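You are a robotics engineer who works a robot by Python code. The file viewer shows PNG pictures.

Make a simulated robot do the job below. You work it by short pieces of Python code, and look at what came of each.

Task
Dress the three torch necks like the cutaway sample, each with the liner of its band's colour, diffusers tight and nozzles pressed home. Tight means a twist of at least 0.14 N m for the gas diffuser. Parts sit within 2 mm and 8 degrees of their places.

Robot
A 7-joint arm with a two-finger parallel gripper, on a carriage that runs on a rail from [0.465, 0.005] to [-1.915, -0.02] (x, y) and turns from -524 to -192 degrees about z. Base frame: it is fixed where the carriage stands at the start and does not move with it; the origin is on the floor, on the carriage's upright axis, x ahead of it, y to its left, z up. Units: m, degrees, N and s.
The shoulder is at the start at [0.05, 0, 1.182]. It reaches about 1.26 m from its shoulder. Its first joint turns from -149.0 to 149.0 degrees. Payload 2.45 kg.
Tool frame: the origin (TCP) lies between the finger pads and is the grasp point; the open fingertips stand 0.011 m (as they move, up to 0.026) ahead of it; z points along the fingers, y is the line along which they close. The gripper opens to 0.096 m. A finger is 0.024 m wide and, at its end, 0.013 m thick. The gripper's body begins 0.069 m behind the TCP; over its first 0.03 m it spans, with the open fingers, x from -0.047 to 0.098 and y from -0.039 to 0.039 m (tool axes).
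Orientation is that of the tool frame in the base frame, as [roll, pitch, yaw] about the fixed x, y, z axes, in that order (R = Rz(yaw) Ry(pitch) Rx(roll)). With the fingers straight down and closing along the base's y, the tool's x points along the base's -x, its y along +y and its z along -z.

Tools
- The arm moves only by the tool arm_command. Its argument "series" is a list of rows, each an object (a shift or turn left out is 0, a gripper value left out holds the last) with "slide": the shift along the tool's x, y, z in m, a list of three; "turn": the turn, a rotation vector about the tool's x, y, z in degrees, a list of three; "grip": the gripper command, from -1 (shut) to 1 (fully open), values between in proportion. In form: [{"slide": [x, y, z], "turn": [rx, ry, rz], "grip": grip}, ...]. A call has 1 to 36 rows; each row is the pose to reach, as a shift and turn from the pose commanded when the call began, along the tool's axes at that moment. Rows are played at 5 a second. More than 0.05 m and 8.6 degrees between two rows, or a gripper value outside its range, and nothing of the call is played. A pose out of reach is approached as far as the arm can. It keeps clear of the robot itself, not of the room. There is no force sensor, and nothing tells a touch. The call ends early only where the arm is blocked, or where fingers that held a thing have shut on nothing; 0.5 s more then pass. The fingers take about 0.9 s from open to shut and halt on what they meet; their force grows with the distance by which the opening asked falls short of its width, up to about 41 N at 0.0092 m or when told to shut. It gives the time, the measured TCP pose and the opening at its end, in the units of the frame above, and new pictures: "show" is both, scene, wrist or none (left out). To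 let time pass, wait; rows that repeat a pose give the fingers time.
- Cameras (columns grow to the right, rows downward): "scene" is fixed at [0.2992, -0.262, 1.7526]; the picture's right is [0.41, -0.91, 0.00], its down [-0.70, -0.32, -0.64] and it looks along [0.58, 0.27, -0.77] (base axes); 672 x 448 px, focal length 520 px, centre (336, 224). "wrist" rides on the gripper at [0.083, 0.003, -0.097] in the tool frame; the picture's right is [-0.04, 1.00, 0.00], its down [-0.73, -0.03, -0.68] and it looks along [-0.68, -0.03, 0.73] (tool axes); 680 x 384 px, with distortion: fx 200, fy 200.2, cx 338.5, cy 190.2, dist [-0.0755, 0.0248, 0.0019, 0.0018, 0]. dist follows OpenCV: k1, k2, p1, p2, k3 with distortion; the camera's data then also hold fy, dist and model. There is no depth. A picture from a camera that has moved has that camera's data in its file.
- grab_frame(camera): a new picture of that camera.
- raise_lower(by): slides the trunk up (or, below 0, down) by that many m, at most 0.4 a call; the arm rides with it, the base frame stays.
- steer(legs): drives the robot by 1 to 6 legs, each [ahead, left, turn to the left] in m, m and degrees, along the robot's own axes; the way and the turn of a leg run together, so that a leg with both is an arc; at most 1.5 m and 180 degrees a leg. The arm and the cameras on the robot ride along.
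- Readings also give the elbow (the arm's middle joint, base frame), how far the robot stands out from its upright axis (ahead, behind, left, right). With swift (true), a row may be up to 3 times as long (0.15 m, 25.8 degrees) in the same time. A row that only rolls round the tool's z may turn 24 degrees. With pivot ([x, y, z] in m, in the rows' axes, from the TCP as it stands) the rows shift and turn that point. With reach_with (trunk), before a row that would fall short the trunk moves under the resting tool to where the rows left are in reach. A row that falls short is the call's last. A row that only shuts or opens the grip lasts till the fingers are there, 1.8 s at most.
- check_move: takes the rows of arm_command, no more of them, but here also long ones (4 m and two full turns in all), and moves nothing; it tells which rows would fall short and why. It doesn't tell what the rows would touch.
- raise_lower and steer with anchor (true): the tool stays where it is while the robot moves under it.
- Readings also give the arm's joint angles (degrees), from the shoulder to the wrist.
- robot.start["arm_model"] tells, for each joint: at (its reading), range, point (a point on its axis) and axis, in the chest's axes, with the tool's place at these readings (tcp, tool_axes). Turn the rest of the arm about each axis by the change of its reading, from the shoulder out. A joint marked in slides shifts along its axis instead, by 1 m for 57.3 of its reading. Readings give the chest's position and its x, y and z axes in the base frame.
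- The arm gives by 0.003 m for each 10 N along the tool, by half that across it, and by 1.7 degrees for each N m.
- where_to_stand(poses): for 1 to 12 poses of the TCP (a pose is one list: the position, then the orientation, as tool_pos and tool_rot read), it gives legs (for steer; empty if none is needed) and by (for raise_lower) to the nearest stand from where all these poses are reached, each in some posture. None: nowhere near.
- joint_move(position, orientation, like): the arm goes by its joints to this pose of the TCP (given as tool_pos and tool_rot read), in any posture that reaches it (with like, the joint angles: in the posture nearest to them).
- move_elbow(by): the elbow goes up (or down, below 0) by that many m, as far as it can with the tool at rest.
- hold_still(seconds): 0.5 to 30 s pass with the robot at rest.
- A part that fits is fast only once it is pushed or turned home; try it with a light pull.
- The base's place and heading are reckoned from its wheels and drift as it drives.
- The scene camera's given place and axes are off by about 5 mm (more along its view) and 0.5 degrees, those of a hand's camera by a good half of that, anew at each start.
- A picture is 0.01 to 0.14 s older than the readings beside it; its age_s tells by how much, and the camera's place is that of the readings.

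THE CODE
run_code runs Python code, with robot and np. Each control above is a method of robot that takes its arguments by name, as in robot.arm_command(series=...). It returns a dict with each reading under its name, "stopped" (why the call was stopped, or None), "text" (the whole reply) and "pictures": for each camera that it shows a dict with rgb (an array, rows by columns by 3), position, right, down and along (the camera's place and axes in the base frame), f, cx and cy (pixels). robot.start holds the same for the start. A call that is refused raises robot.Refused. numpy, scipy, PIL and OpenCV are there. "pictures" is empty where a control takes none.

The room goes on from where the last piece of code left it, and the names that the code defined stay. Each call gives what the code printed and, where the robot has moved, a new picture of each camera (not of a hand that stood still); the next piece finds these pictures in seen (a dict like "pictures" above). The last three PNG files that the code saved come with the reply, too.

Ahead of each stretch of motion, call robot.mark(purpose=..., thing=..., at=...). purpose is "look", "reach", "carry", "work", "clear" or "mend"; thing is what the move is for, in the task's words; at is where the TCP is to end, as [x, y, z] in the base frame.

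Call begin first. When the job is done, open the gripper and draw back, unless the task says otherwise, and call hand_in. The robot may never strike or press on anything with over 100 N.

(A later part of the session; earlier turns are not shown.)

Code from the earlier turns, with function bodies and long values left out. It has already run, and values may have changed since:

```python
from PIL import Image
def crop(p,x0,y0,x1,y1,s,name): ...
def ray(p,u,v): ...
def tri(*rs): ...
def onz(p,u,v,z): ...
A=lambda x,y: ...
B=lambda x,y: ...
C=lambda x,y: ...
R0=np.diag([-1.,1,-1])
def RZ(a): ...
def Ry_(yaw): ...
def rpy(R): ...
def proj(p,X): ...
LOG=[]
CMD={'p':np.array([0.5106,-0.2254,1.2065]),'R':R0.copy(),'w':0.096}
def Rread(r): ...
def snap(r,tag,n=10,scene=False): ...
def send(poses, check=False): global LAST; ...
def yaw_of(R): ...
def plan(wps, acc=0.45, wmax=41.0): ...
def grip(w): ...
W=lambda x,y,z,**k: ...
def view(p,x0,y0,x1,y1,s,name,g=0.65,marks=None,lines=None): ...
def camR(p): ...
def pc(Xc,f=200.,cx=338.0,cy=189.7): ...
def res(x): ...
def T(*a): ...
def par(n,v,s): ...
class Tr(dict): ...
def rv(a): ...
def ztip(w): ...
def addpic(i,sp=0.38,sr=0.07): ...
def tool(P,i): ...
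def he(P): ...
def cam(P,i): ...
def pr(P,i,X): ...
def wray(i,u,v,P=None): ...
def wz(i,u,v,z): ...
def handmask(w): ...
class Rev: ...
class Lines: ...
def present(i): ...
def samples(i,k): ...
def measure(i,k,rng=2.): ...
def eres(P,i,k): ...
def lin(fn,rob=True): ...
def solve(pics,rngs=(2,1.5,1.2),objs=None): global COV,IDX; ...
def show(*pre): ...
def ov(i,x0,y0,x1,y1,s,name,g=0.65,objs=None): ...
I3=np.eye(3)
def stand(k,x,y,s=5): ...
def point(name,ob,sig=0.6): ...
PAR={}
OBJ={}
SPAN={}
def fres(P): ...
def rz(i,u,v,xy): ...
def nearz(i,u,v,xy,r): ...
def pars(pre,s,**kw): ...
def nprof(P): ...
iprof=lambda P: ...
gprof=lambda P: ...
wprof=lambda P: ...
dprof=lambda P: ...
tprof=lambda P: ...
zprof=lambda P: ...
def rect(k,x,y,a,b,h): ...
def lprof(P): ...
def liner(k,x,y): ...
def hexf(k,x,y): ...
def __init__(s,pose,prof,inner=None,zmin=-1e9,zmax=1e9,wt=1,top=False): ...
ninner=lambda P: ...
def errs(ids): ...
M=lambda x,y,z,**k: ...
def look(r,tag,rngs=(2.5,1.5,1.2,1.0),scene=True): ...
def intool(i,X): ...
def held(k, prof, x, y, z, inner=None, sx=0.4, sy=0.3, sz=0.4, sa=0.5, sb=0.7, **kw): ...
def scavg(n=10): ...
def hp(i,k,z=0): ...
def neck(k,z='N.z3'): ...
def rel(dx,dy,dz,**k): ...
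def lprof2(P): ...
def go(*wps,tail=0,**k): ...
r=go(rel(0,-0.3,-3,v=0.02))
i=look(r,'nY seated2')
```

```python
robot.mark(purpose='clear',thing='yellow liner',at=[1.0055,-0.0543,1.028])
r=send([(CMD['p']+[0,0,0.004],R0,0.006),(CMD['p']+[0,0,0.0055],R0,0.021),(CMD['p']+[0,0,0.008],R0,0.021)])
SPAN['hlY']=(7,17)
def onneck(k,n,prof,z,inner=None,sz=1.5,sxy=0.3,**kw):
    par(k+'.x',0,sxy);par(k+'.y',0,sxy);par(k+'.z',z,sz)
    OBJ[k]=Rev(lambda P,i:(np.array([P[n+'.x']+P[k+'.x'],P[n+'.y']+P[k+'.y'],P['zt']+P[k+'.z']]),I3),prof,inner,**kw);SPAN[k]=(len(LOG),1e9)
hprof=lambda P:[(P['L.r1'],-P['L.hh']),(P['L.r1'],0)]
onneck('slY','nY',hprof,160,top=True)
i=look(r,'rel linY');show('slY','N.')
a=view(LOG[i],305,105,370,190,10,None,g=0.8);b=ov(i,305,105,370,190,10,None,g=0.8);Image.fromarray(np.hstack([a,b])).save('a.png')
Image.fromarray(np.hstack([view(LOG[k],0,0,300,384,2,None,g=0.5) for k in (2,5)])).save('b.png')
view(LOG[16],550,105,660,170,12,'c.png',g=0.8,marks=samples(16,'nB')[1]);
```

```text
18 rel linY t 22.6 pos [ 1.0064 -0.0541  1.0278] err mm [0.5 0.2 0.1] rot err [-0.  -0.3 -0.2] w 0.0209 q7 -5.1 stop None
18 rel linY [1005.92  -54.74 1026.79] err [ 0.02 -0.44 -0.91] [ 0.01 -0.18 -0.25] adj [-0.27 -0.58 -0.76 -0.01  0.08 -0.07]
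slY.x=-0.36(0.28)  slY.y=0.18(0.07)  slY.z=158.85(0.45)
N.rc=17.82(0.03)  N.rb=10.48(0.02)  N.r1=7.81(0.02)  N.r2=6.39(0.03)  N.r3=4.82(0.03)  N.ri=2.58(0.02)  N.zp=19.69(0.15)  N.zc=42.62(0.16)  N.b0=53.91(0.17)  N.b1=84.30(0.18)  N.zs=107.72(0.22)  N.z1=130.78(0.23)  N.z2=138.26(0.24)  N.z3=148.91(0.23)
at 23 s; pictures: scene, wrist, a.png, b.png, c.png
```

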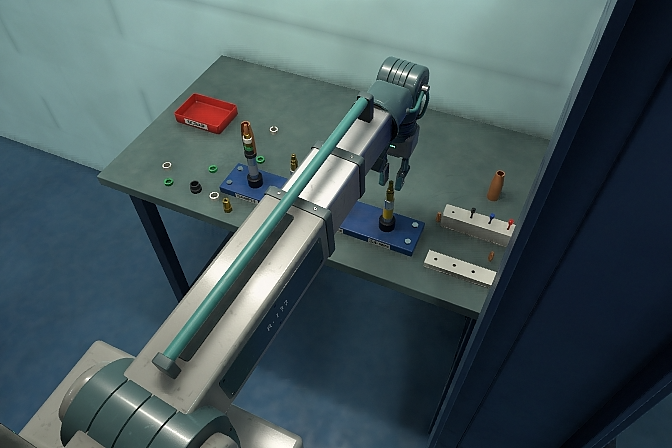

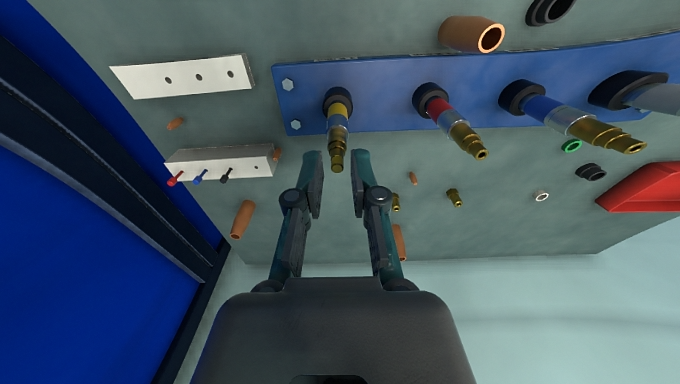

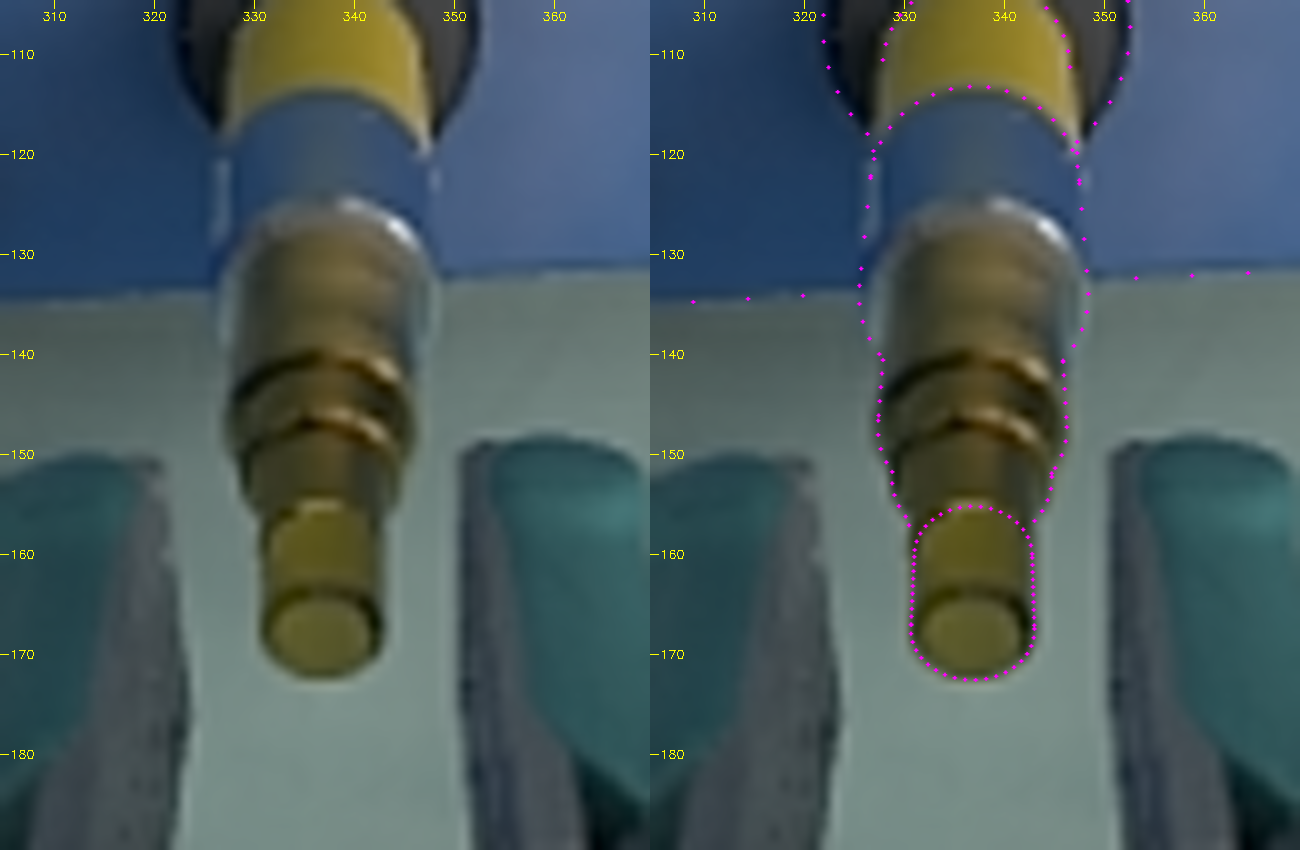

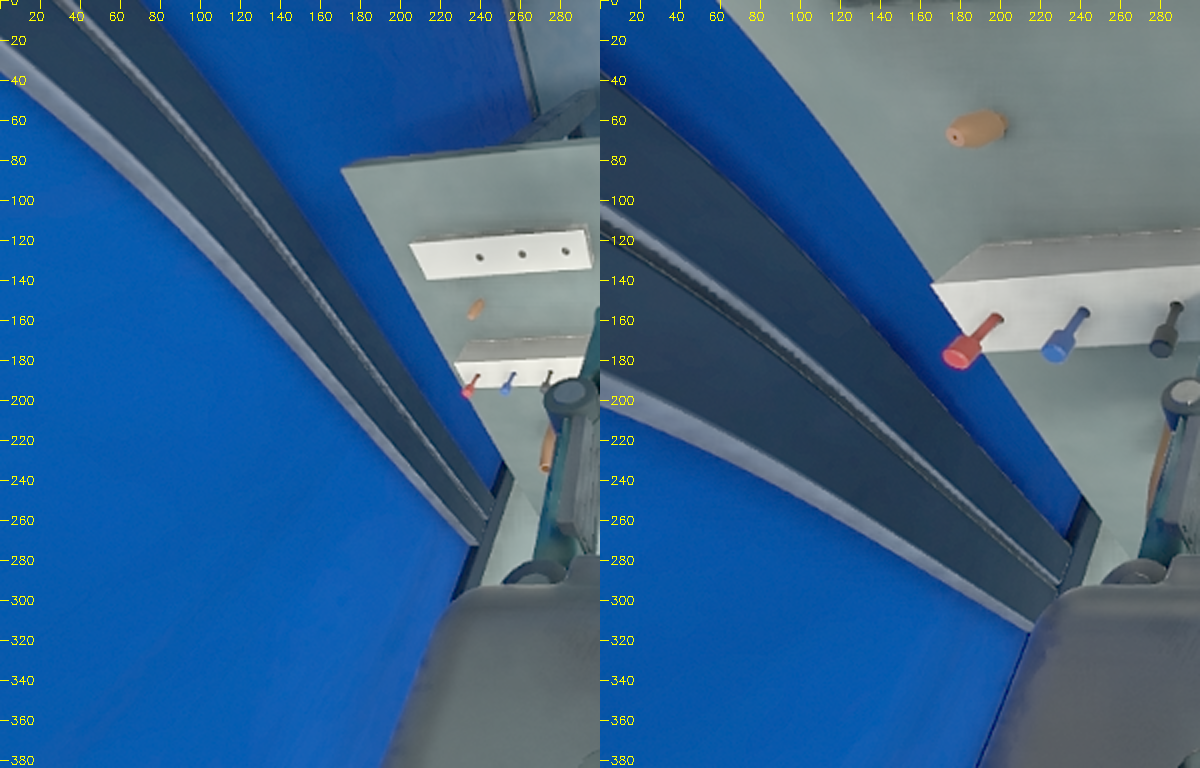

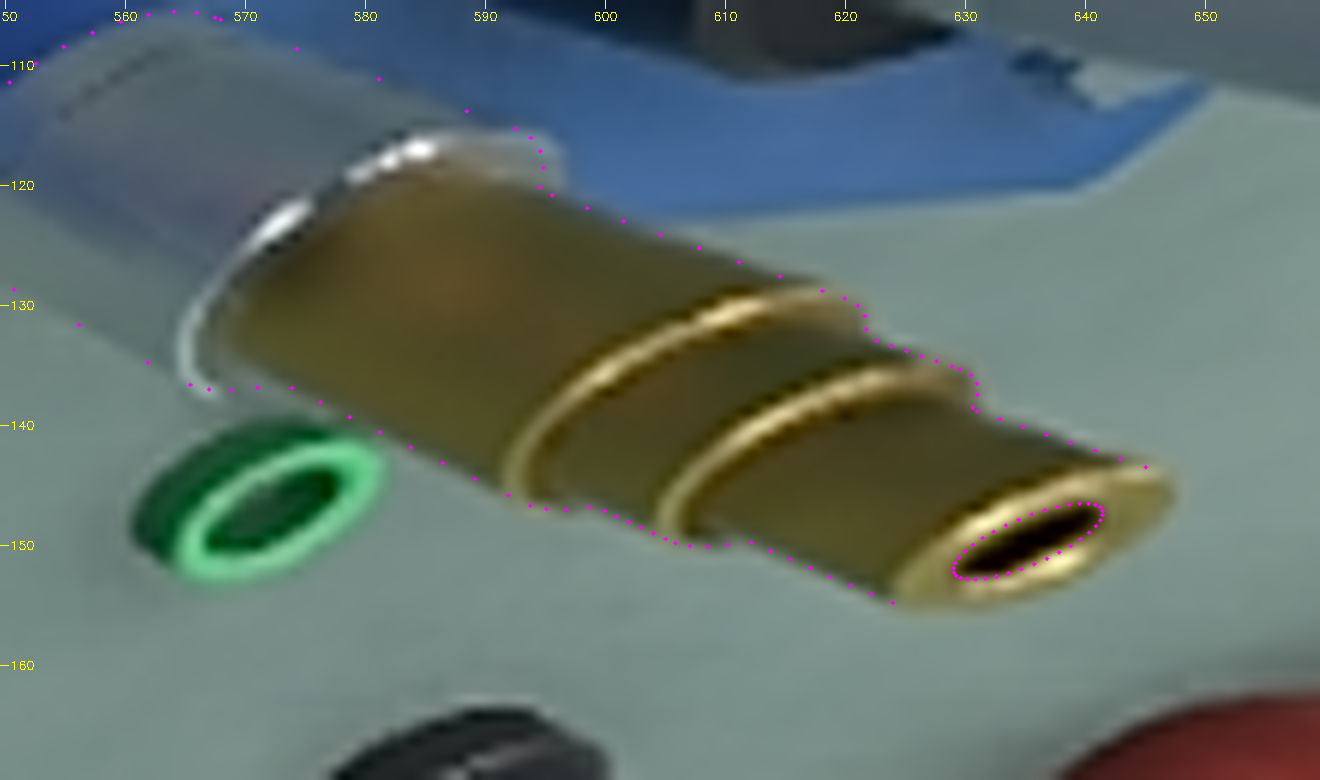

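```python
def pl_(i,a,b):
    o,d1=wray(i,*a);_,d2=wray(i,*b);n=np.cross(d1,d2);n/=np.linalg.norm(n);return n,n@o
for A_,B_ in [(((100,75),(243,259)),((50,144),(229,292))),(((120,68),(247,249)),((100,122),(235,272)))]:
    n1,c1=pl_(2,*A_);n2,c2=pl_(5,*B_)
    for x in(1000,1250): print(np.linalg.solve([n1,n2,[1,0,0]],[c1,c2,x]))
# holes in the rack
def hole(P,j): return np.array([P['blk.x'],P['blk.y'],P['zt']+P['blk.h']])+RZ(P['blk.r'])@[0,60-40*j,0]
for j,k in enumerate(('lY','lK','lB','lR')): print(k,hole(PAR,j),hp(5,k),hp(5,k)-hole(PAR,j))
show('h','zt','lB','lR','lY')
Image.fromarray(np.vstack([ov(5,160,145,300,190,10,None),ov(4,175,105,315,150,10,None)])).save('a.png')
```

```text
[1000.     -418.3351  885.7827]
[1250.     -416.722   883.4849]
[1000.     -448.9595  819.4108]
[1250.     -432.8225  829.9468]
lY [1087.6413 -179.1177  886.8053] [1087.621  -179.0823  915.2836] [-0.0202  0.0354 28.4783]
lK [1088.0443 -219.1156  886.8053] [1087.7062 -218.9932  915.2836] [-0.3381  0.1224 28.4783]
lB [1088.4474 -259.1136  886.8053] [1087.577  -260.032   915.2836] [-0.8704 -0.9184 28.4783]
lR [1088.8505 -299.1116  886.8053] [1088.4258 -300.5571  915.2836] [-0.4247 -1.4455 28.4783]
hx=86.36(0.33)  hy=4.89(0.16)  hz=-96.08(0.48)  ha=-0.12(0.02)  hb=-0.06(0.06)  hc=-0.01(0.06)  hlY.x=-1.16(0.27)  hlY.y=-0.03(0.11)  hlY.z=16.12(0.33)  hlY.a=0.03(0.47)  hlY.b=1.39(0.20)
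zt=847.66(0.58)
lB.x=1087.58(0.47)  lB.y=-260.03(0.33)  lB.a=-0.85(1.11)  lB.b=-2.47(0.95)
lR.x=1088.43(0.50)  lR.y=-300.56(0.40)  lR.a=1.17(1.48)  lR.b=-0.40(0.98)
lY.x=1087.62(0.44)  lY.y=-179.08(0.22)  lY.a=0.56(0.52)  lY.b=0.87(1.90)
at 23 s; pictures: a.png
```

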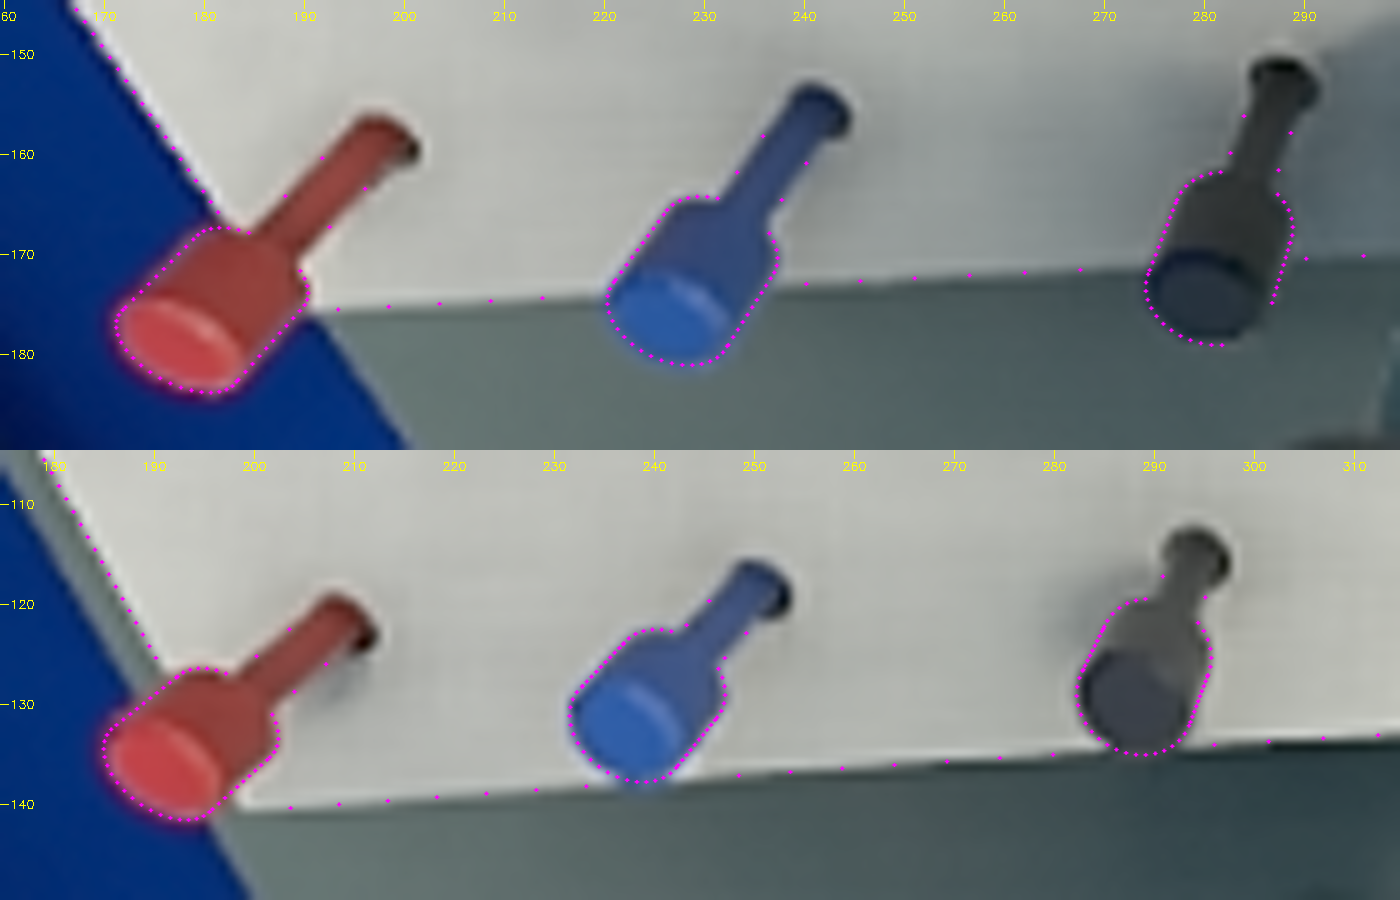

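```python
robot.mark(purpose='reach',thing='red liner',at=[1.0885,-0.2997,0.9336])
r=go(M(1008,-54.5,1052,r=0.012),M(1089,-299.8,985,r=0.03),M(1089,-299.8,934.8,w=0.019,v=0.07),tail=1)
i=look(r,'at linR');show('lR','L.','zt');print(intool(i,hp(i,'lR')),intool(i,hole(PAR,3)))
ov(i,290,110,390,200,10,'a.png');
```

```text
19 at linR t 25.6 pos [ 1.0873 -0.3011  0.9348] err mm [-1.7 -1.3  0. ] rot err [-0.  -0.3 -0.2] w 0.0209 q7 -23.0 stop None
19 at linR [1088.57 -300.85  934.2 ] err [-0.43 -1.05 -0.6 ] [-0.04 -0.27 -0.22] adj [ 0.37  0.01 -0.16 -0.01  0.   -0.02]
lR.x=1088.14(0.43)  lR.y=-300.44(0.27)  lR.a=1.37(0.54)  lR.b=-0.29(0.42)
L.r0=1.95(0.02)  L.r1=4.44(0.02)  L.hh=9.41(0.08)  L.rh=2.80(1.00)  L.top=67.72(0.19)  L.len=64.20(0.10)
zt=847.57(0.55)
[ 0.5278  0.4189 18.9021] [ 0.1855  1.7783 47.4047]
at 26 s; pictures: scene, wrist, a.png
```

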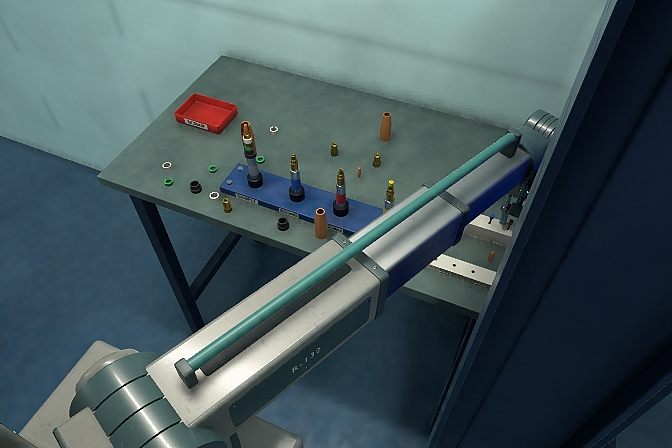

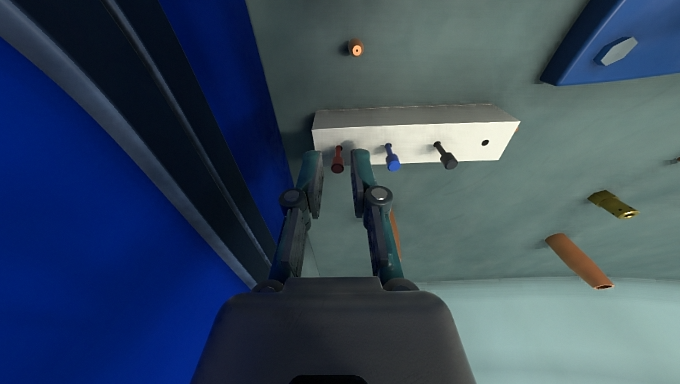

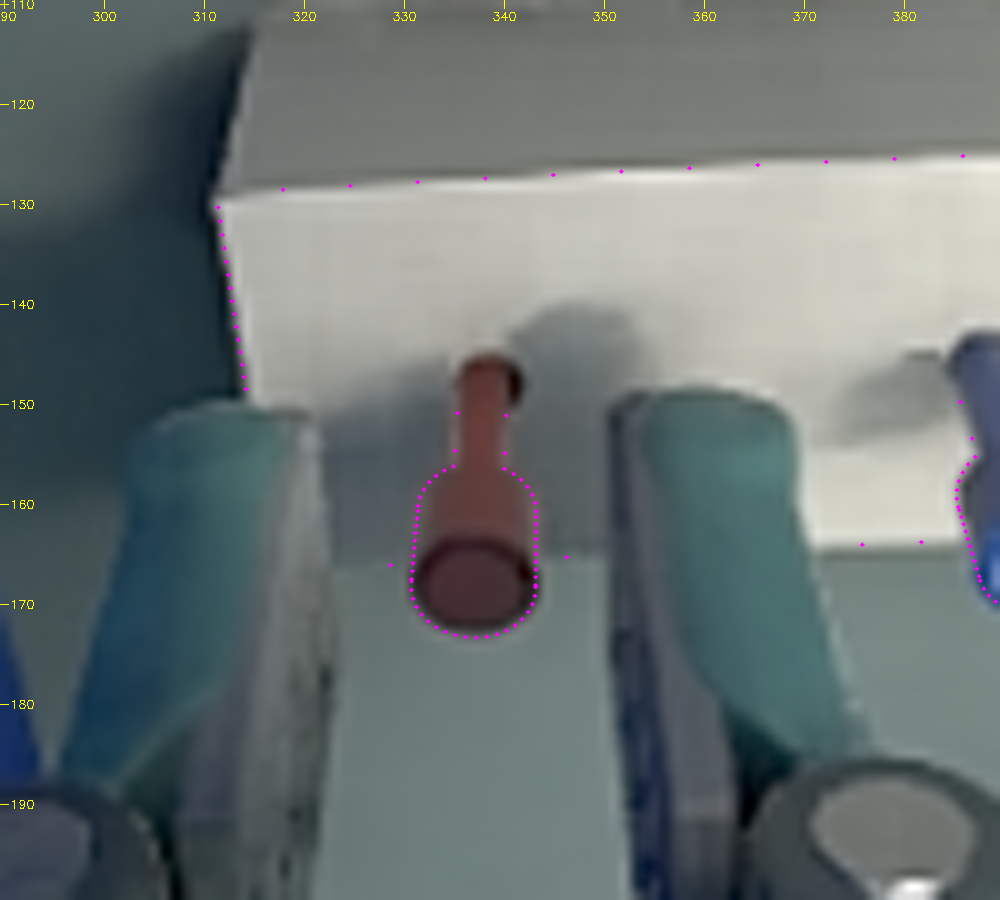

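```python
r=send([(CMD['p']+[0,0.0018,-0.0006],R0,0.013)]+[(CMD['p']+[0,0.0018,-0.0006],R0,0.002)]*2);print(r['gripper_width'])
SPAN['lR']=(0,19);held('hlR',lprof2,0.5,0,18.4,top=True,zmin=-12)
i=look(r,'grip linR');show('hlR')
assert 0.007<r['gripper_width']<0.0105
robot.mark(purpose='carry',thing='red liner',at=[1.0055,0.0555,1.025])
r=go(rel(0,0,75,v=0.09,r=0.025),M(1055,-150,1106,r=0.05),M(1006.2,56.3,1110,r=0.018),M(1006.2,56.3,1084.5,v=0.03),tail=1)
i=look(r,'over nR');show('hlR','nR');print(neck('nR')-hp(i,'hlR',-PAR['L.len']))
def tipview(i,k,n,name='a.png',box=(315,105,360,182),s=14):
    th=np.linspace(0,2*np.pi,40);o,R=OBJ[k].pose(PAR,i)
    c=o+np.c_[2*np.cos(th),2*np.sin(th),0*th-PAR['L.len']]@R.T
    Image.fromarray(np.hstack([view(LOG[i],*box,s,None,g=0.8),view(LOG[i],*box,s,None,g=0.8,lines=[pr(PAR,i,c)],marks=samples(i,n)[1])])).save(name)
    print('model tip near edge',pr(PAR,i,c)[:,1].min(),'u',pr(PAR,i,c)[:,0].mean())
tipview(i,'hlR','nR')
```

```text
0.0091
20 grip linR t 26.6 pos [ 1.0887 -0.2991  0.9339] err mm [-0.3 -1.1 -0.3] rot err [ 0.  -0.2  0.2] w 0.0091 q7 -23.4 stop None
20 grip linR [1088.21 -299.03  933.66] err [-0.79 -1.03 -0.54] [ 0.01 -0.21  0.27] adj [-0.31  0.21  0.43  0.03  0.01  0.04]
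hlR.x=0.42(0.28)  hlR.y=-0.07(0.19)  hlR.z=18.41(0.34)  hlR.a=-0.00(0.50)  hlR.b=-0.12(0.69)
21 over nR t 30.5 pos [1.0074 0.0553 1.0847] err mm [ 1.2 -1.   0.2] rot err [ 0.  -0.2  0.2] w 0.0091 q7 4.5 stop None
21 over nR [1007.49   55.24 1083.27] err [ 1.29 -1.06 -1.23] [ 0.   -0.21  0.25] adj [-0.17  0.28 -0.49  0.01 -0.01 -0.03]
hlR.x=0.40(0.28)  hlR.y=-0.05(0.16)  hlR.z=18.45(0.33)  hlR.a=-0.02(0.49)  hlR.b=-0.20(0.68)
nR.x=1005.24(0.35)  nR.y=55.60(0.18)
[-2.3575  0.3828 -4.0738]
model tip near edge 126.67357284220665 u 336.7267800192134
at 30 s; pictures: scene, wrist, a.png
```

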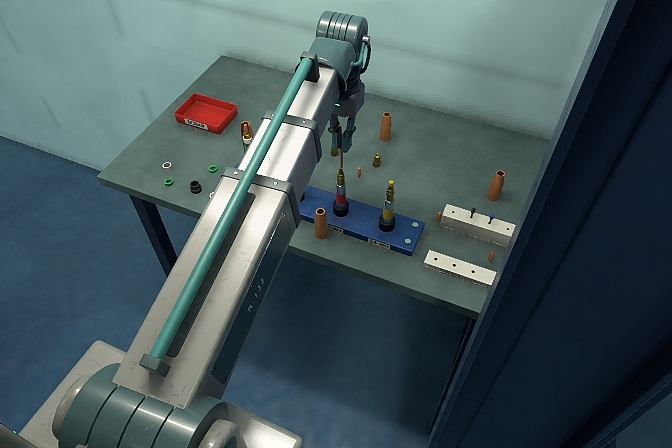

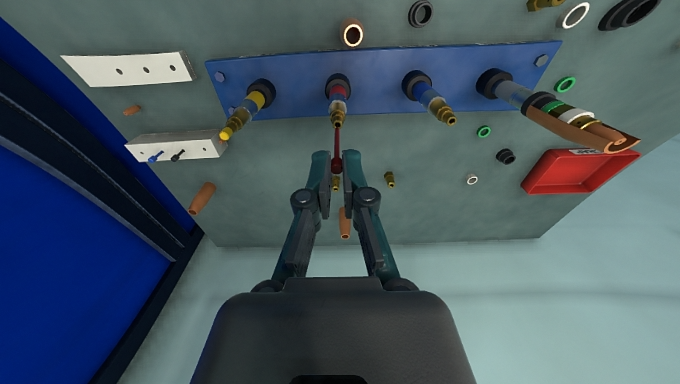

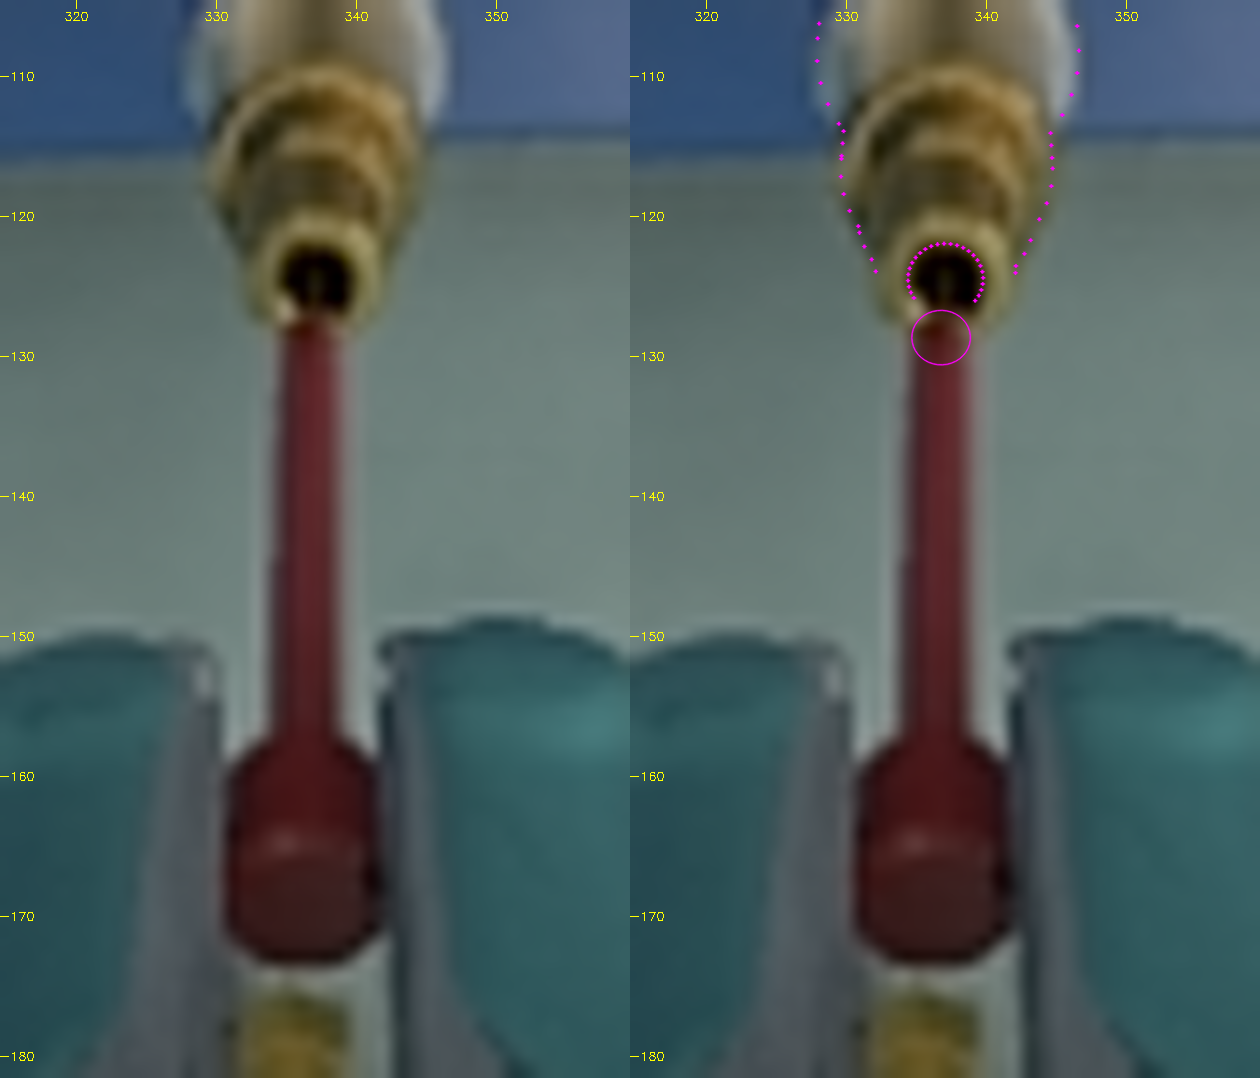

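```python
r=go(rel(-2.3,0.3,-1.8,v=0.01));i=look(r,'nR fine');print(neck('nR')-hp(i,'hlR',-PAR['L.len']));tipview(i,'hlR','nR')
```

```text
22 nR fine t 31.4 pos [1.0036 0.056  1.0816] err mm [-0.3 -0.6 -1.1] rot err [ 0.  -0.2  0.2] w 0.0091 q7 4.6 stop None
22 nR fine [1003.67   55.93 1081.45] err [-0.23 -0.67 -1.25] [-0.   -0.19  0.25] adj [ 0.    0.09 -0.11 -0.03  0.08  0.04]
[ 1.3161 -0.3768 -2.1586]
model tip near edge 126.78285027906313 u 336.78353994561724
at 31 s; pictures: scene, wrist, a.png
```

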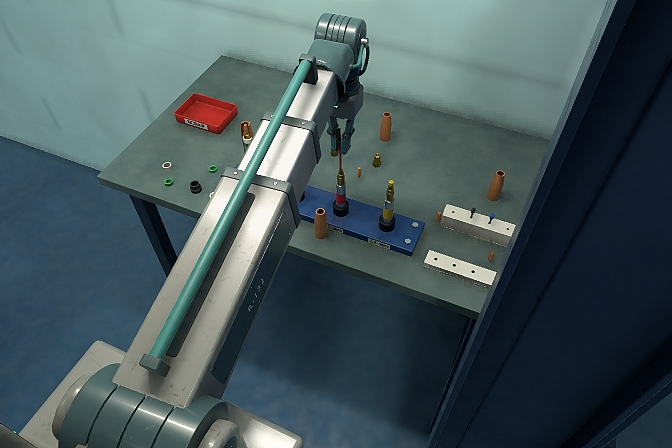

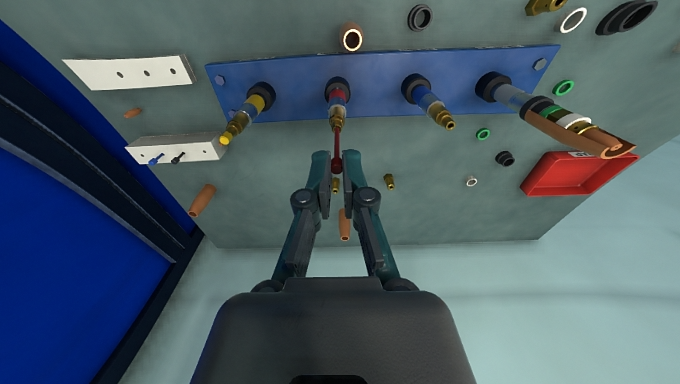

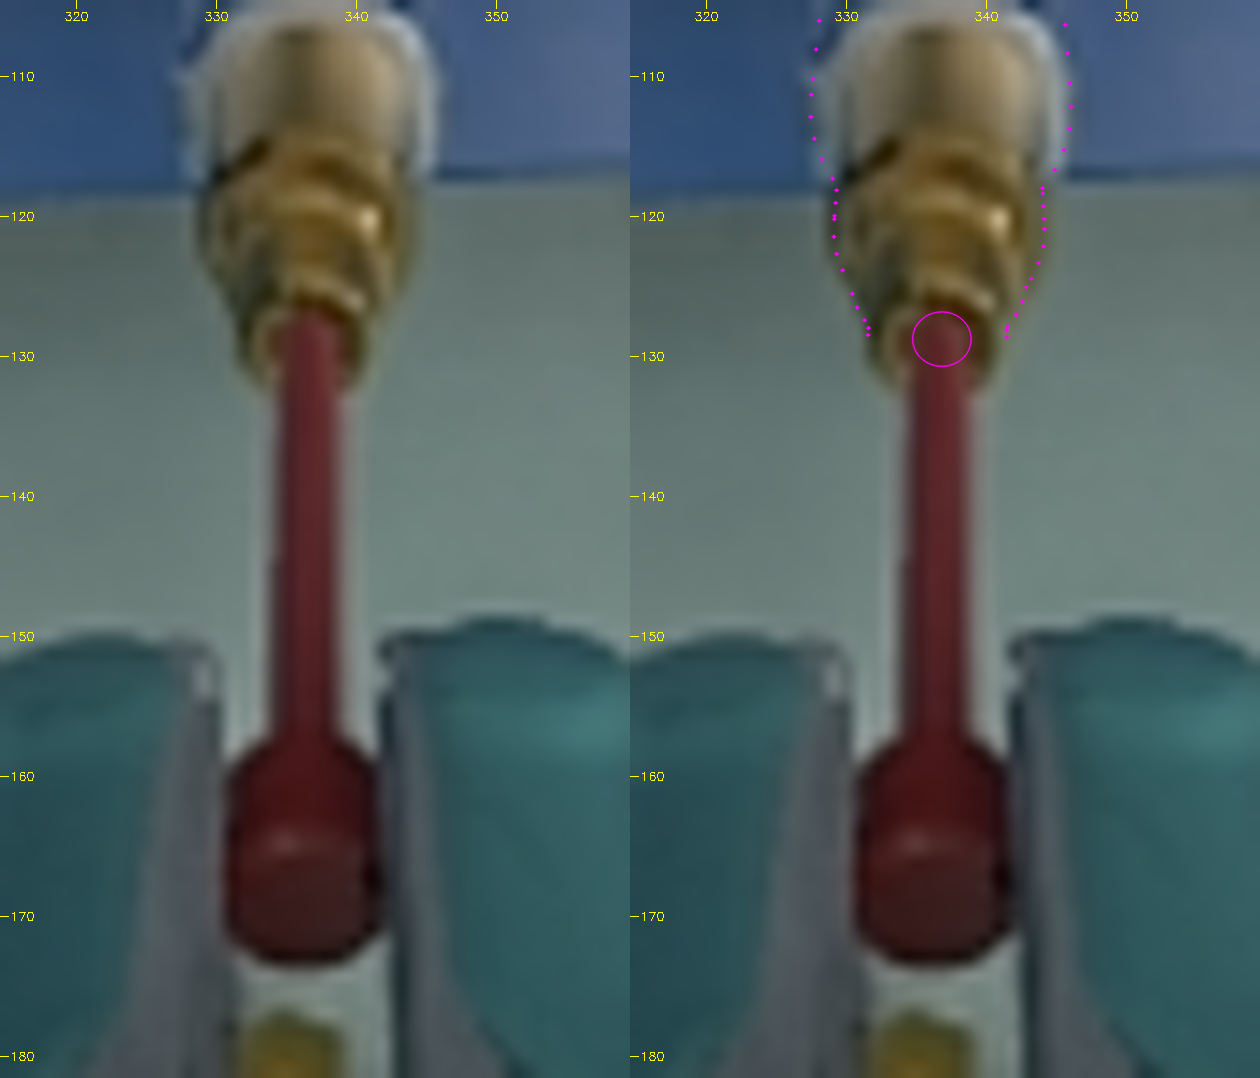

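```python
E=np.array([-0.45,-0.65,-1.2])
def A_(x,y,z,**k): return M(x-E[0],y-E[1],z-E[2],**k)
t,_=tool(PAR,i);d=neck('nR')-hp(i,'hlR',-PAR['L.len']);g=t+d
r=go(A_(g[0],g[1],g[2]+1.5,v=0.004,r=0.0003),A_(g[0],g[1],g[2]-3.5,v=0.008));i=look(r,'nR in');print(neck('nR')-hp(i,'hlR',-PAR['L.len']));tipview(i,'hlR','nR')
```

```text
23 nR in t 32.9 pos [1.0054 0.0555 1.0761] err mm [-0.  -0.7 -0.9] rot err [ 0.  -0.2  0.2] w 0.0091 q7 4.5 stop None
23 nR in [1005.84   55.59 1075.91] err [ 0.4  -0.61 -1.08] [ 0.01 -0.16  0.26] adj [ 0.24  0.57 -0.44 -0.    0.03 -0.03]
[-1.0137 -0.1701  3.5175]
model tip near edge 126.87891799678495 u 336.82466454722396
at 33 s; pictures: scene, wrist, a.png
```

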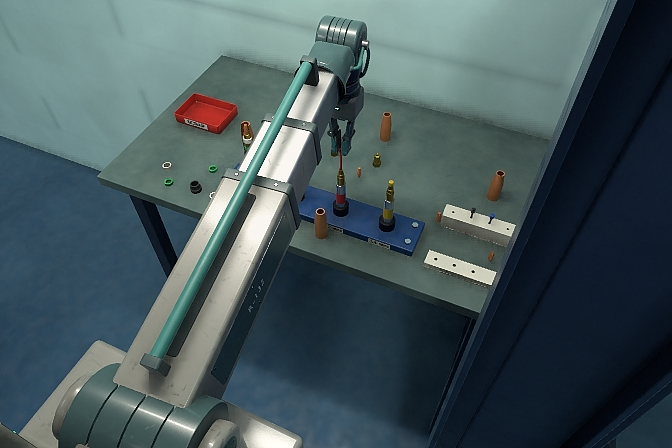

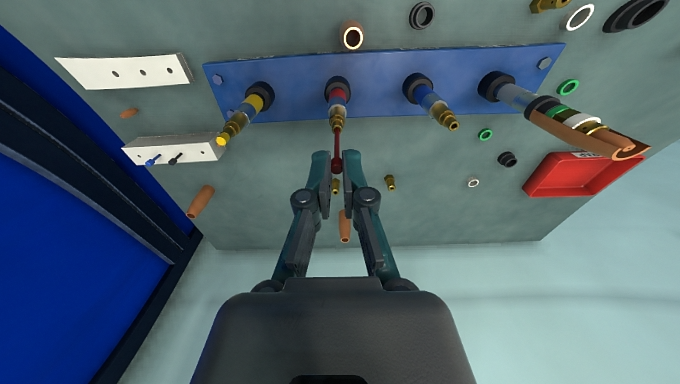

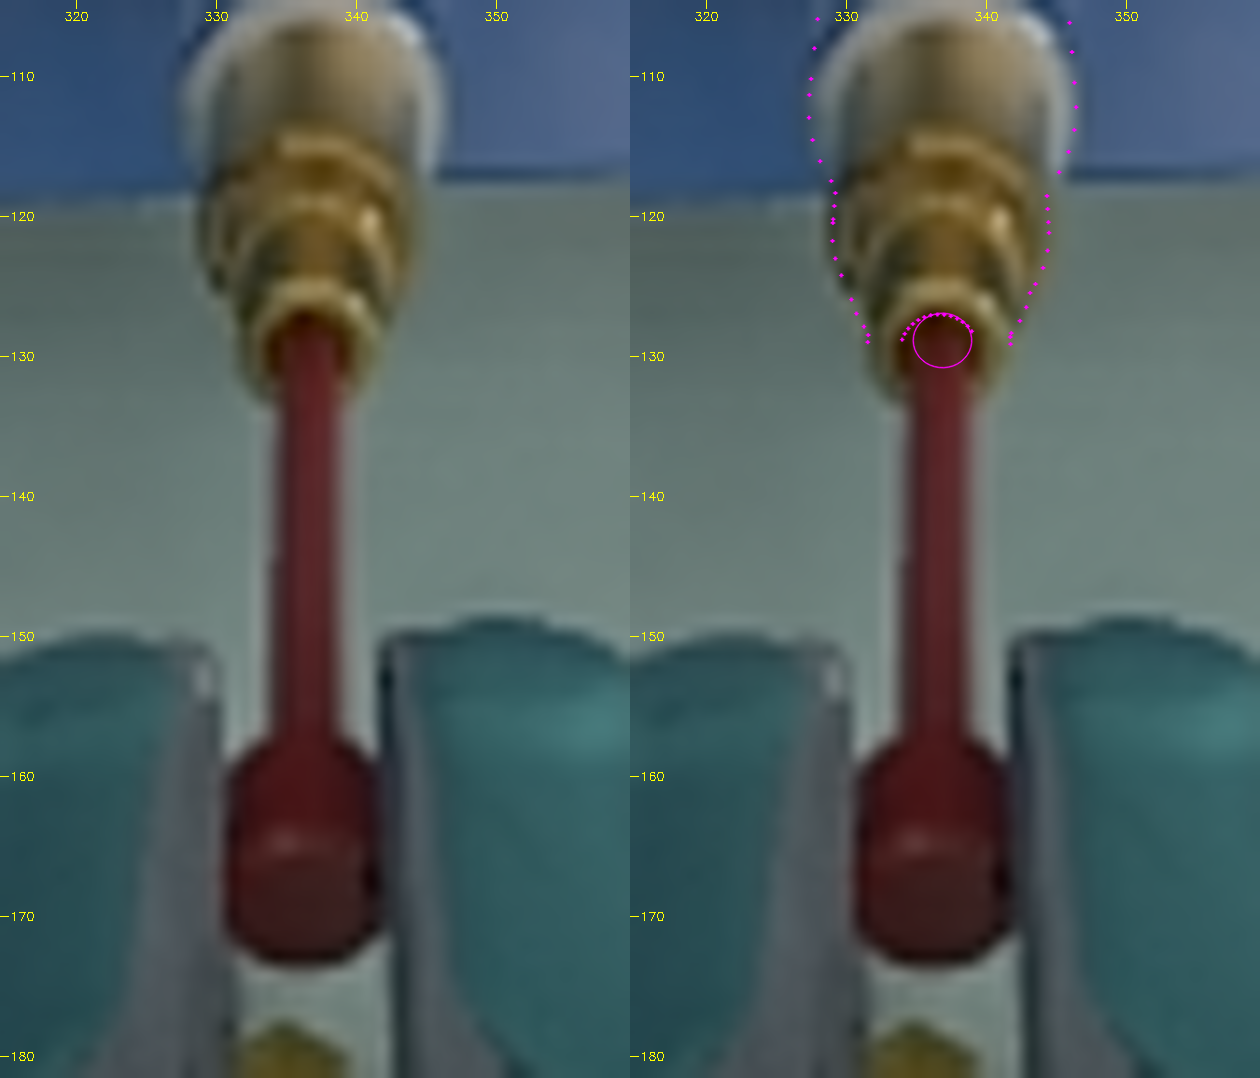

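```python
r=go(A_(1005.3,55.55,1024.3,v=0.06));i=look(r,'nR seated');print(neck('nR')-hp(i,'hlR',-PAR['L.hh']))
assert tool(PAR,i)[0][2]<1027
robot.mark(purpose='clear',thing='red liner',at=[1.006,0.055,1.05])
r=grip(0.021);SPAN['hlR']=(20,i);onneck('slR','nR',hprof,158.8,top=True);i=look(r,'rel linR');show('slR')
view(LOG[i],305,105,370,190,10,'b.png',g=0.8)
robot.mark(purpose='reach',thing='blue liner',at=[1.0878,-0.2591,0.9337])
r=go(M(1008,55.5,1058,r=0.015),M(1045,-70,1052,r=0.06),M(1088.4,-258.3,990,r=0.03),M(1088.4,-258.3,934.3,v=0.07),tail=1)
i=look(r,'at linB');show('lB','L.','zt');print(intool(i,hp(i,'lB')),intool(i,hole(PAR,2)))
ov(i,290,110,390,200,10,'a.png');
```

```text
24 nR seated t 34.3 pos [1.0058 0.0552 1.0244] err mm [ 0.1 -1.  -1.1] rot err [ 0.  -0.2  0.2] w 0.0091 q7 4.5 stop None
24 nR seated [1005.79   55.08 1024.79] err [ 0.04 -1.12 -0.71] [ 0.01 -0.21  0.25] adj [ 0.08 -0.02  0.08  0.01 -0.02 -0.  ]
[-0.5503  0.4319 -0.1167]
25 rel linR t 34.8 pos [1.0058 0.0552 1.0244] err mm [ 0.1 -1.  -1.1] rot err [ 0.  -0.2  0.2] w 0.021 q7 4.5 stop None
25 rel linR [1005.81   55.08 1024.76] err [ 0.06 -1.12 -0.74] [ 0.01 -0.23  0.25] adj [ 0.1   0.03  0.09  0.01 -0.02 -0.01]
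slR.x=0.06(0.27)  slR.y=-0.26(0.07)  slR.z=159.07(0.41)
26 at linB t 38.1 pos [ 1.0871 -0.2608  0.9332] err mm [-1.3 -2.5 -1.1] rot err [ 0.  -0.2  0.2] w 0.021 q7 -20.7 stop None
26 at linB [1086.45 -260.42  933.04] err [-1.95 -2.12 -1.26] [-0.03 -0.23  0.26] adj [-0.42 -0.19 -0.78  0.01 -0.02  0.05]
lB.x=1087.55(0.35)  lB.y=-260.18(0.18)  lB.a=0.80(0.21)  lB.b=-0.95(0.23)
L.r0=1.95(0.02)  L.r1=4.45(0.01)  L.hh=9.43(0.06)  L.rh=2.80(1.00)  L.top=67.94(0.11)  L.len=64.20(0.10)
zt=847.78(0.46)
[-1.0291  0.2491 17.3174] [-1.6067  1.3344 45.8137]
at 38 s; pictures: scene, wrist, b.png, a.png
```

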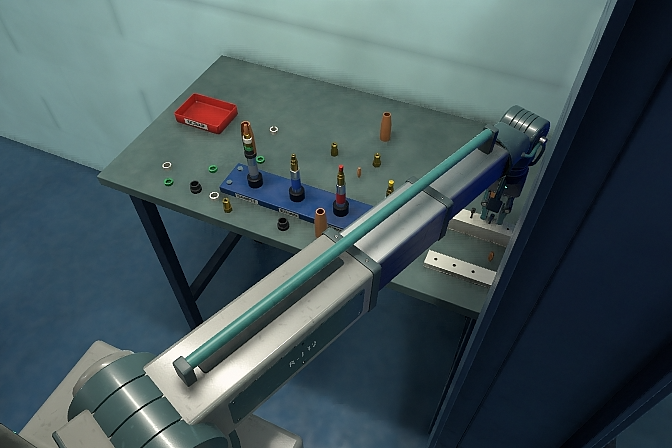

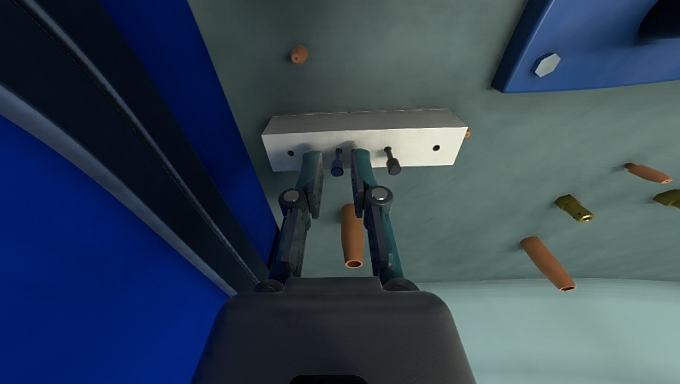

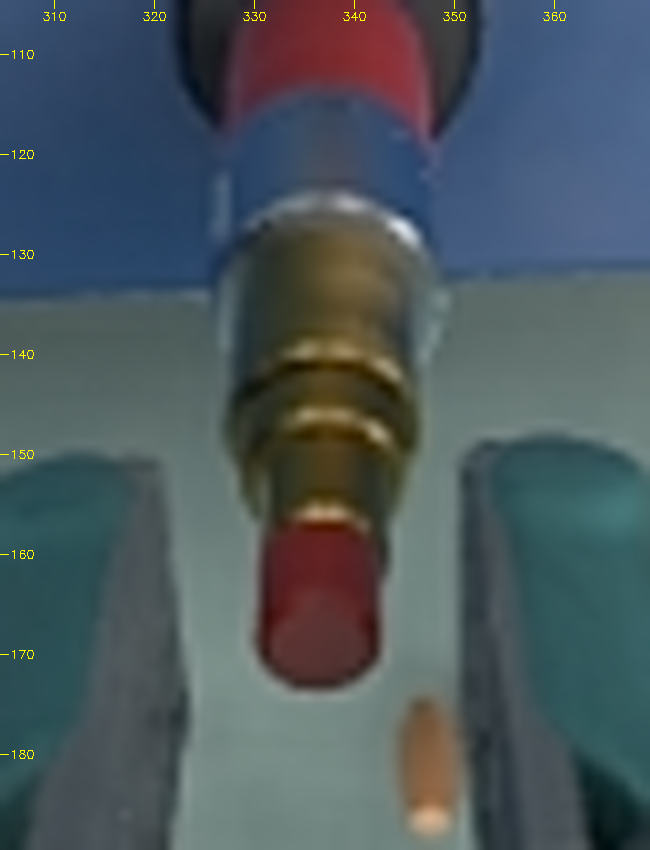

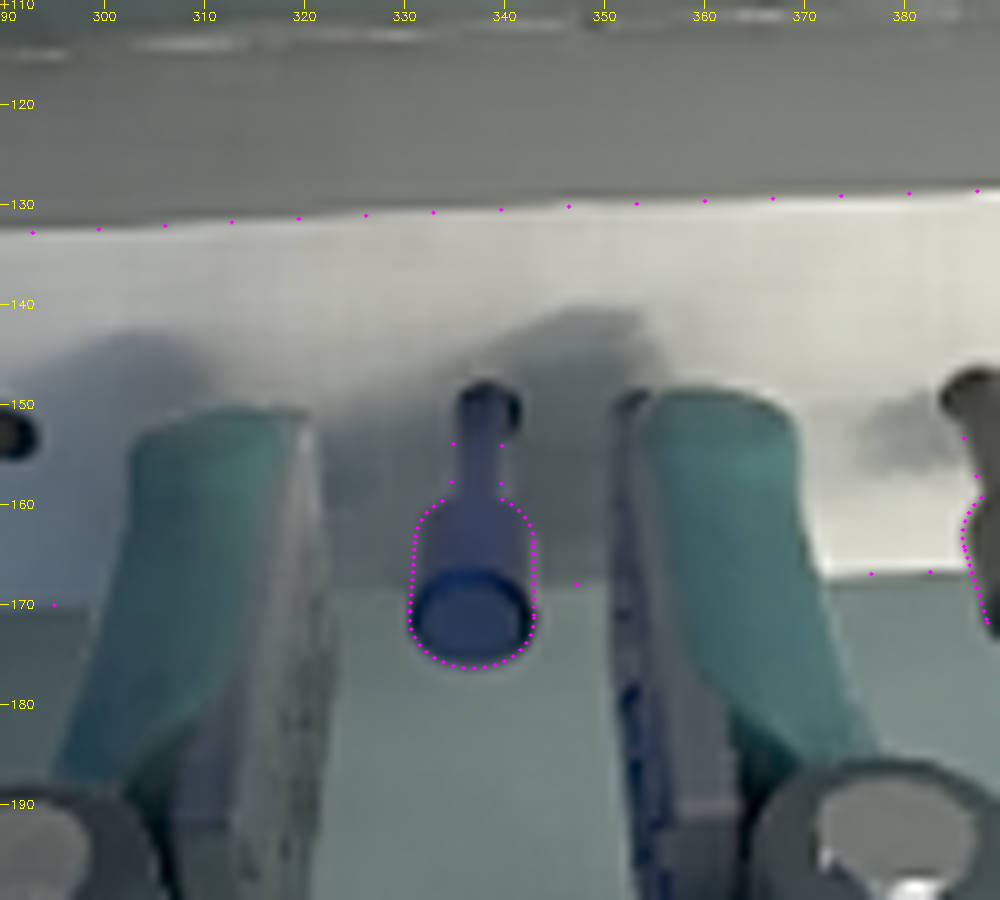

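```python
def close(dx,dy,dz,w1,w2):
    p=CMD['p']+np.array([dx,dy,dz])/1e3
    return send([(p,CMD['R'],w1),(p,CMD['R'],w2)])
r=close(0.3,0.4,0.6,0.013,0.002);print(r['gripper_width'])
SPAN['lB']=(0,26);held('hlB',lprof2,0,0,18.2,top=True,zmin=-12,sx=1,sz=1)
i=look(r,'grip linB');X=intool(i,hp(i,'lB'));par('hlB.z',X[2],0.3);par('hlB.x',X[0],0.4);solve([i],(1,));show('hlB','nB')
assert 0.007<r['gripper_width']<0.0105
robot.mark(purpose='carry',thing='blue liner',at=[1.004,0.1657,1.025])
n=neck('nB')
r=go(rel(0,0,80,v=0.09,r=0.025),M(1060,-125,1106,r=0.05),A_(n[0]-0.8+X[0],n[1],1109,r=0.018),A_(n[0]-0.8+X[0],n[1],1082.3,v=0.03),tail=1)
i=look(r,'over nB');show('hlB','nB');print(neck('nB')-hp(i,'hlB',-PAR['L.len']));tipview(i,'hlB','nB')
view(LOG[i],395,60,530,160,10,'b.png');
```

```text
0.0091
27 grip linB t 39.1 pos [ 1.0875 -0.259   0.934 ] err mm [-1.2 -1.1 -0.9] rot err [ 0.  -0.2  0.2] w 0.0091 q7 -20.6 stop None
27 grip linB [1087.37 -259.17  933.98] err [-1.33 -1.27 -0.92] [-0.01 -0.21  0.25] adj [ 0.03 -0.58 -0.36 -0.01  0.03 -0.03]
hlB.x=-0.14(0.26)  hlB.y=-0.11(0.20)  hlB.z=18.14(0.27)  hlB.a=0.04(0.50)  hlB.b=0.01(0.69)
nB.x=1003.87(0.35)  nB.y=165.47(0.20)
28 over nB t 43.3 pos [1.0041 0.1658 1.0836] err mm [ 0.7 -0.3  0.1] rot err [ 0.  -0.2  0.2] w 0.0091 q7 14.4 stop None
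28 over nB [1003.18  165.87 1082.68] err [-0.27 -0.25 -0.82] [ 0.   -0.23  0.26] adj [-0.35  0.   -0.15 -0.01 -0.   -0.03]
hlB.x=-0.14(0.25)  hlB.y=-0.08(0.16)  hlB.z=18.14(0.27)  hlB.a=0.01(0.49)  hlB.b=-0.00(0.68)
nB.x=1003.91(0.34)  nB.y=165.45(0.18)
[ 0.2505 -0.3205 -3.5121]
model tip near edge 127.20038749673569 u 336.69557530425493
at 43 s; pictures: scene, wrist, a.png, b.png
```

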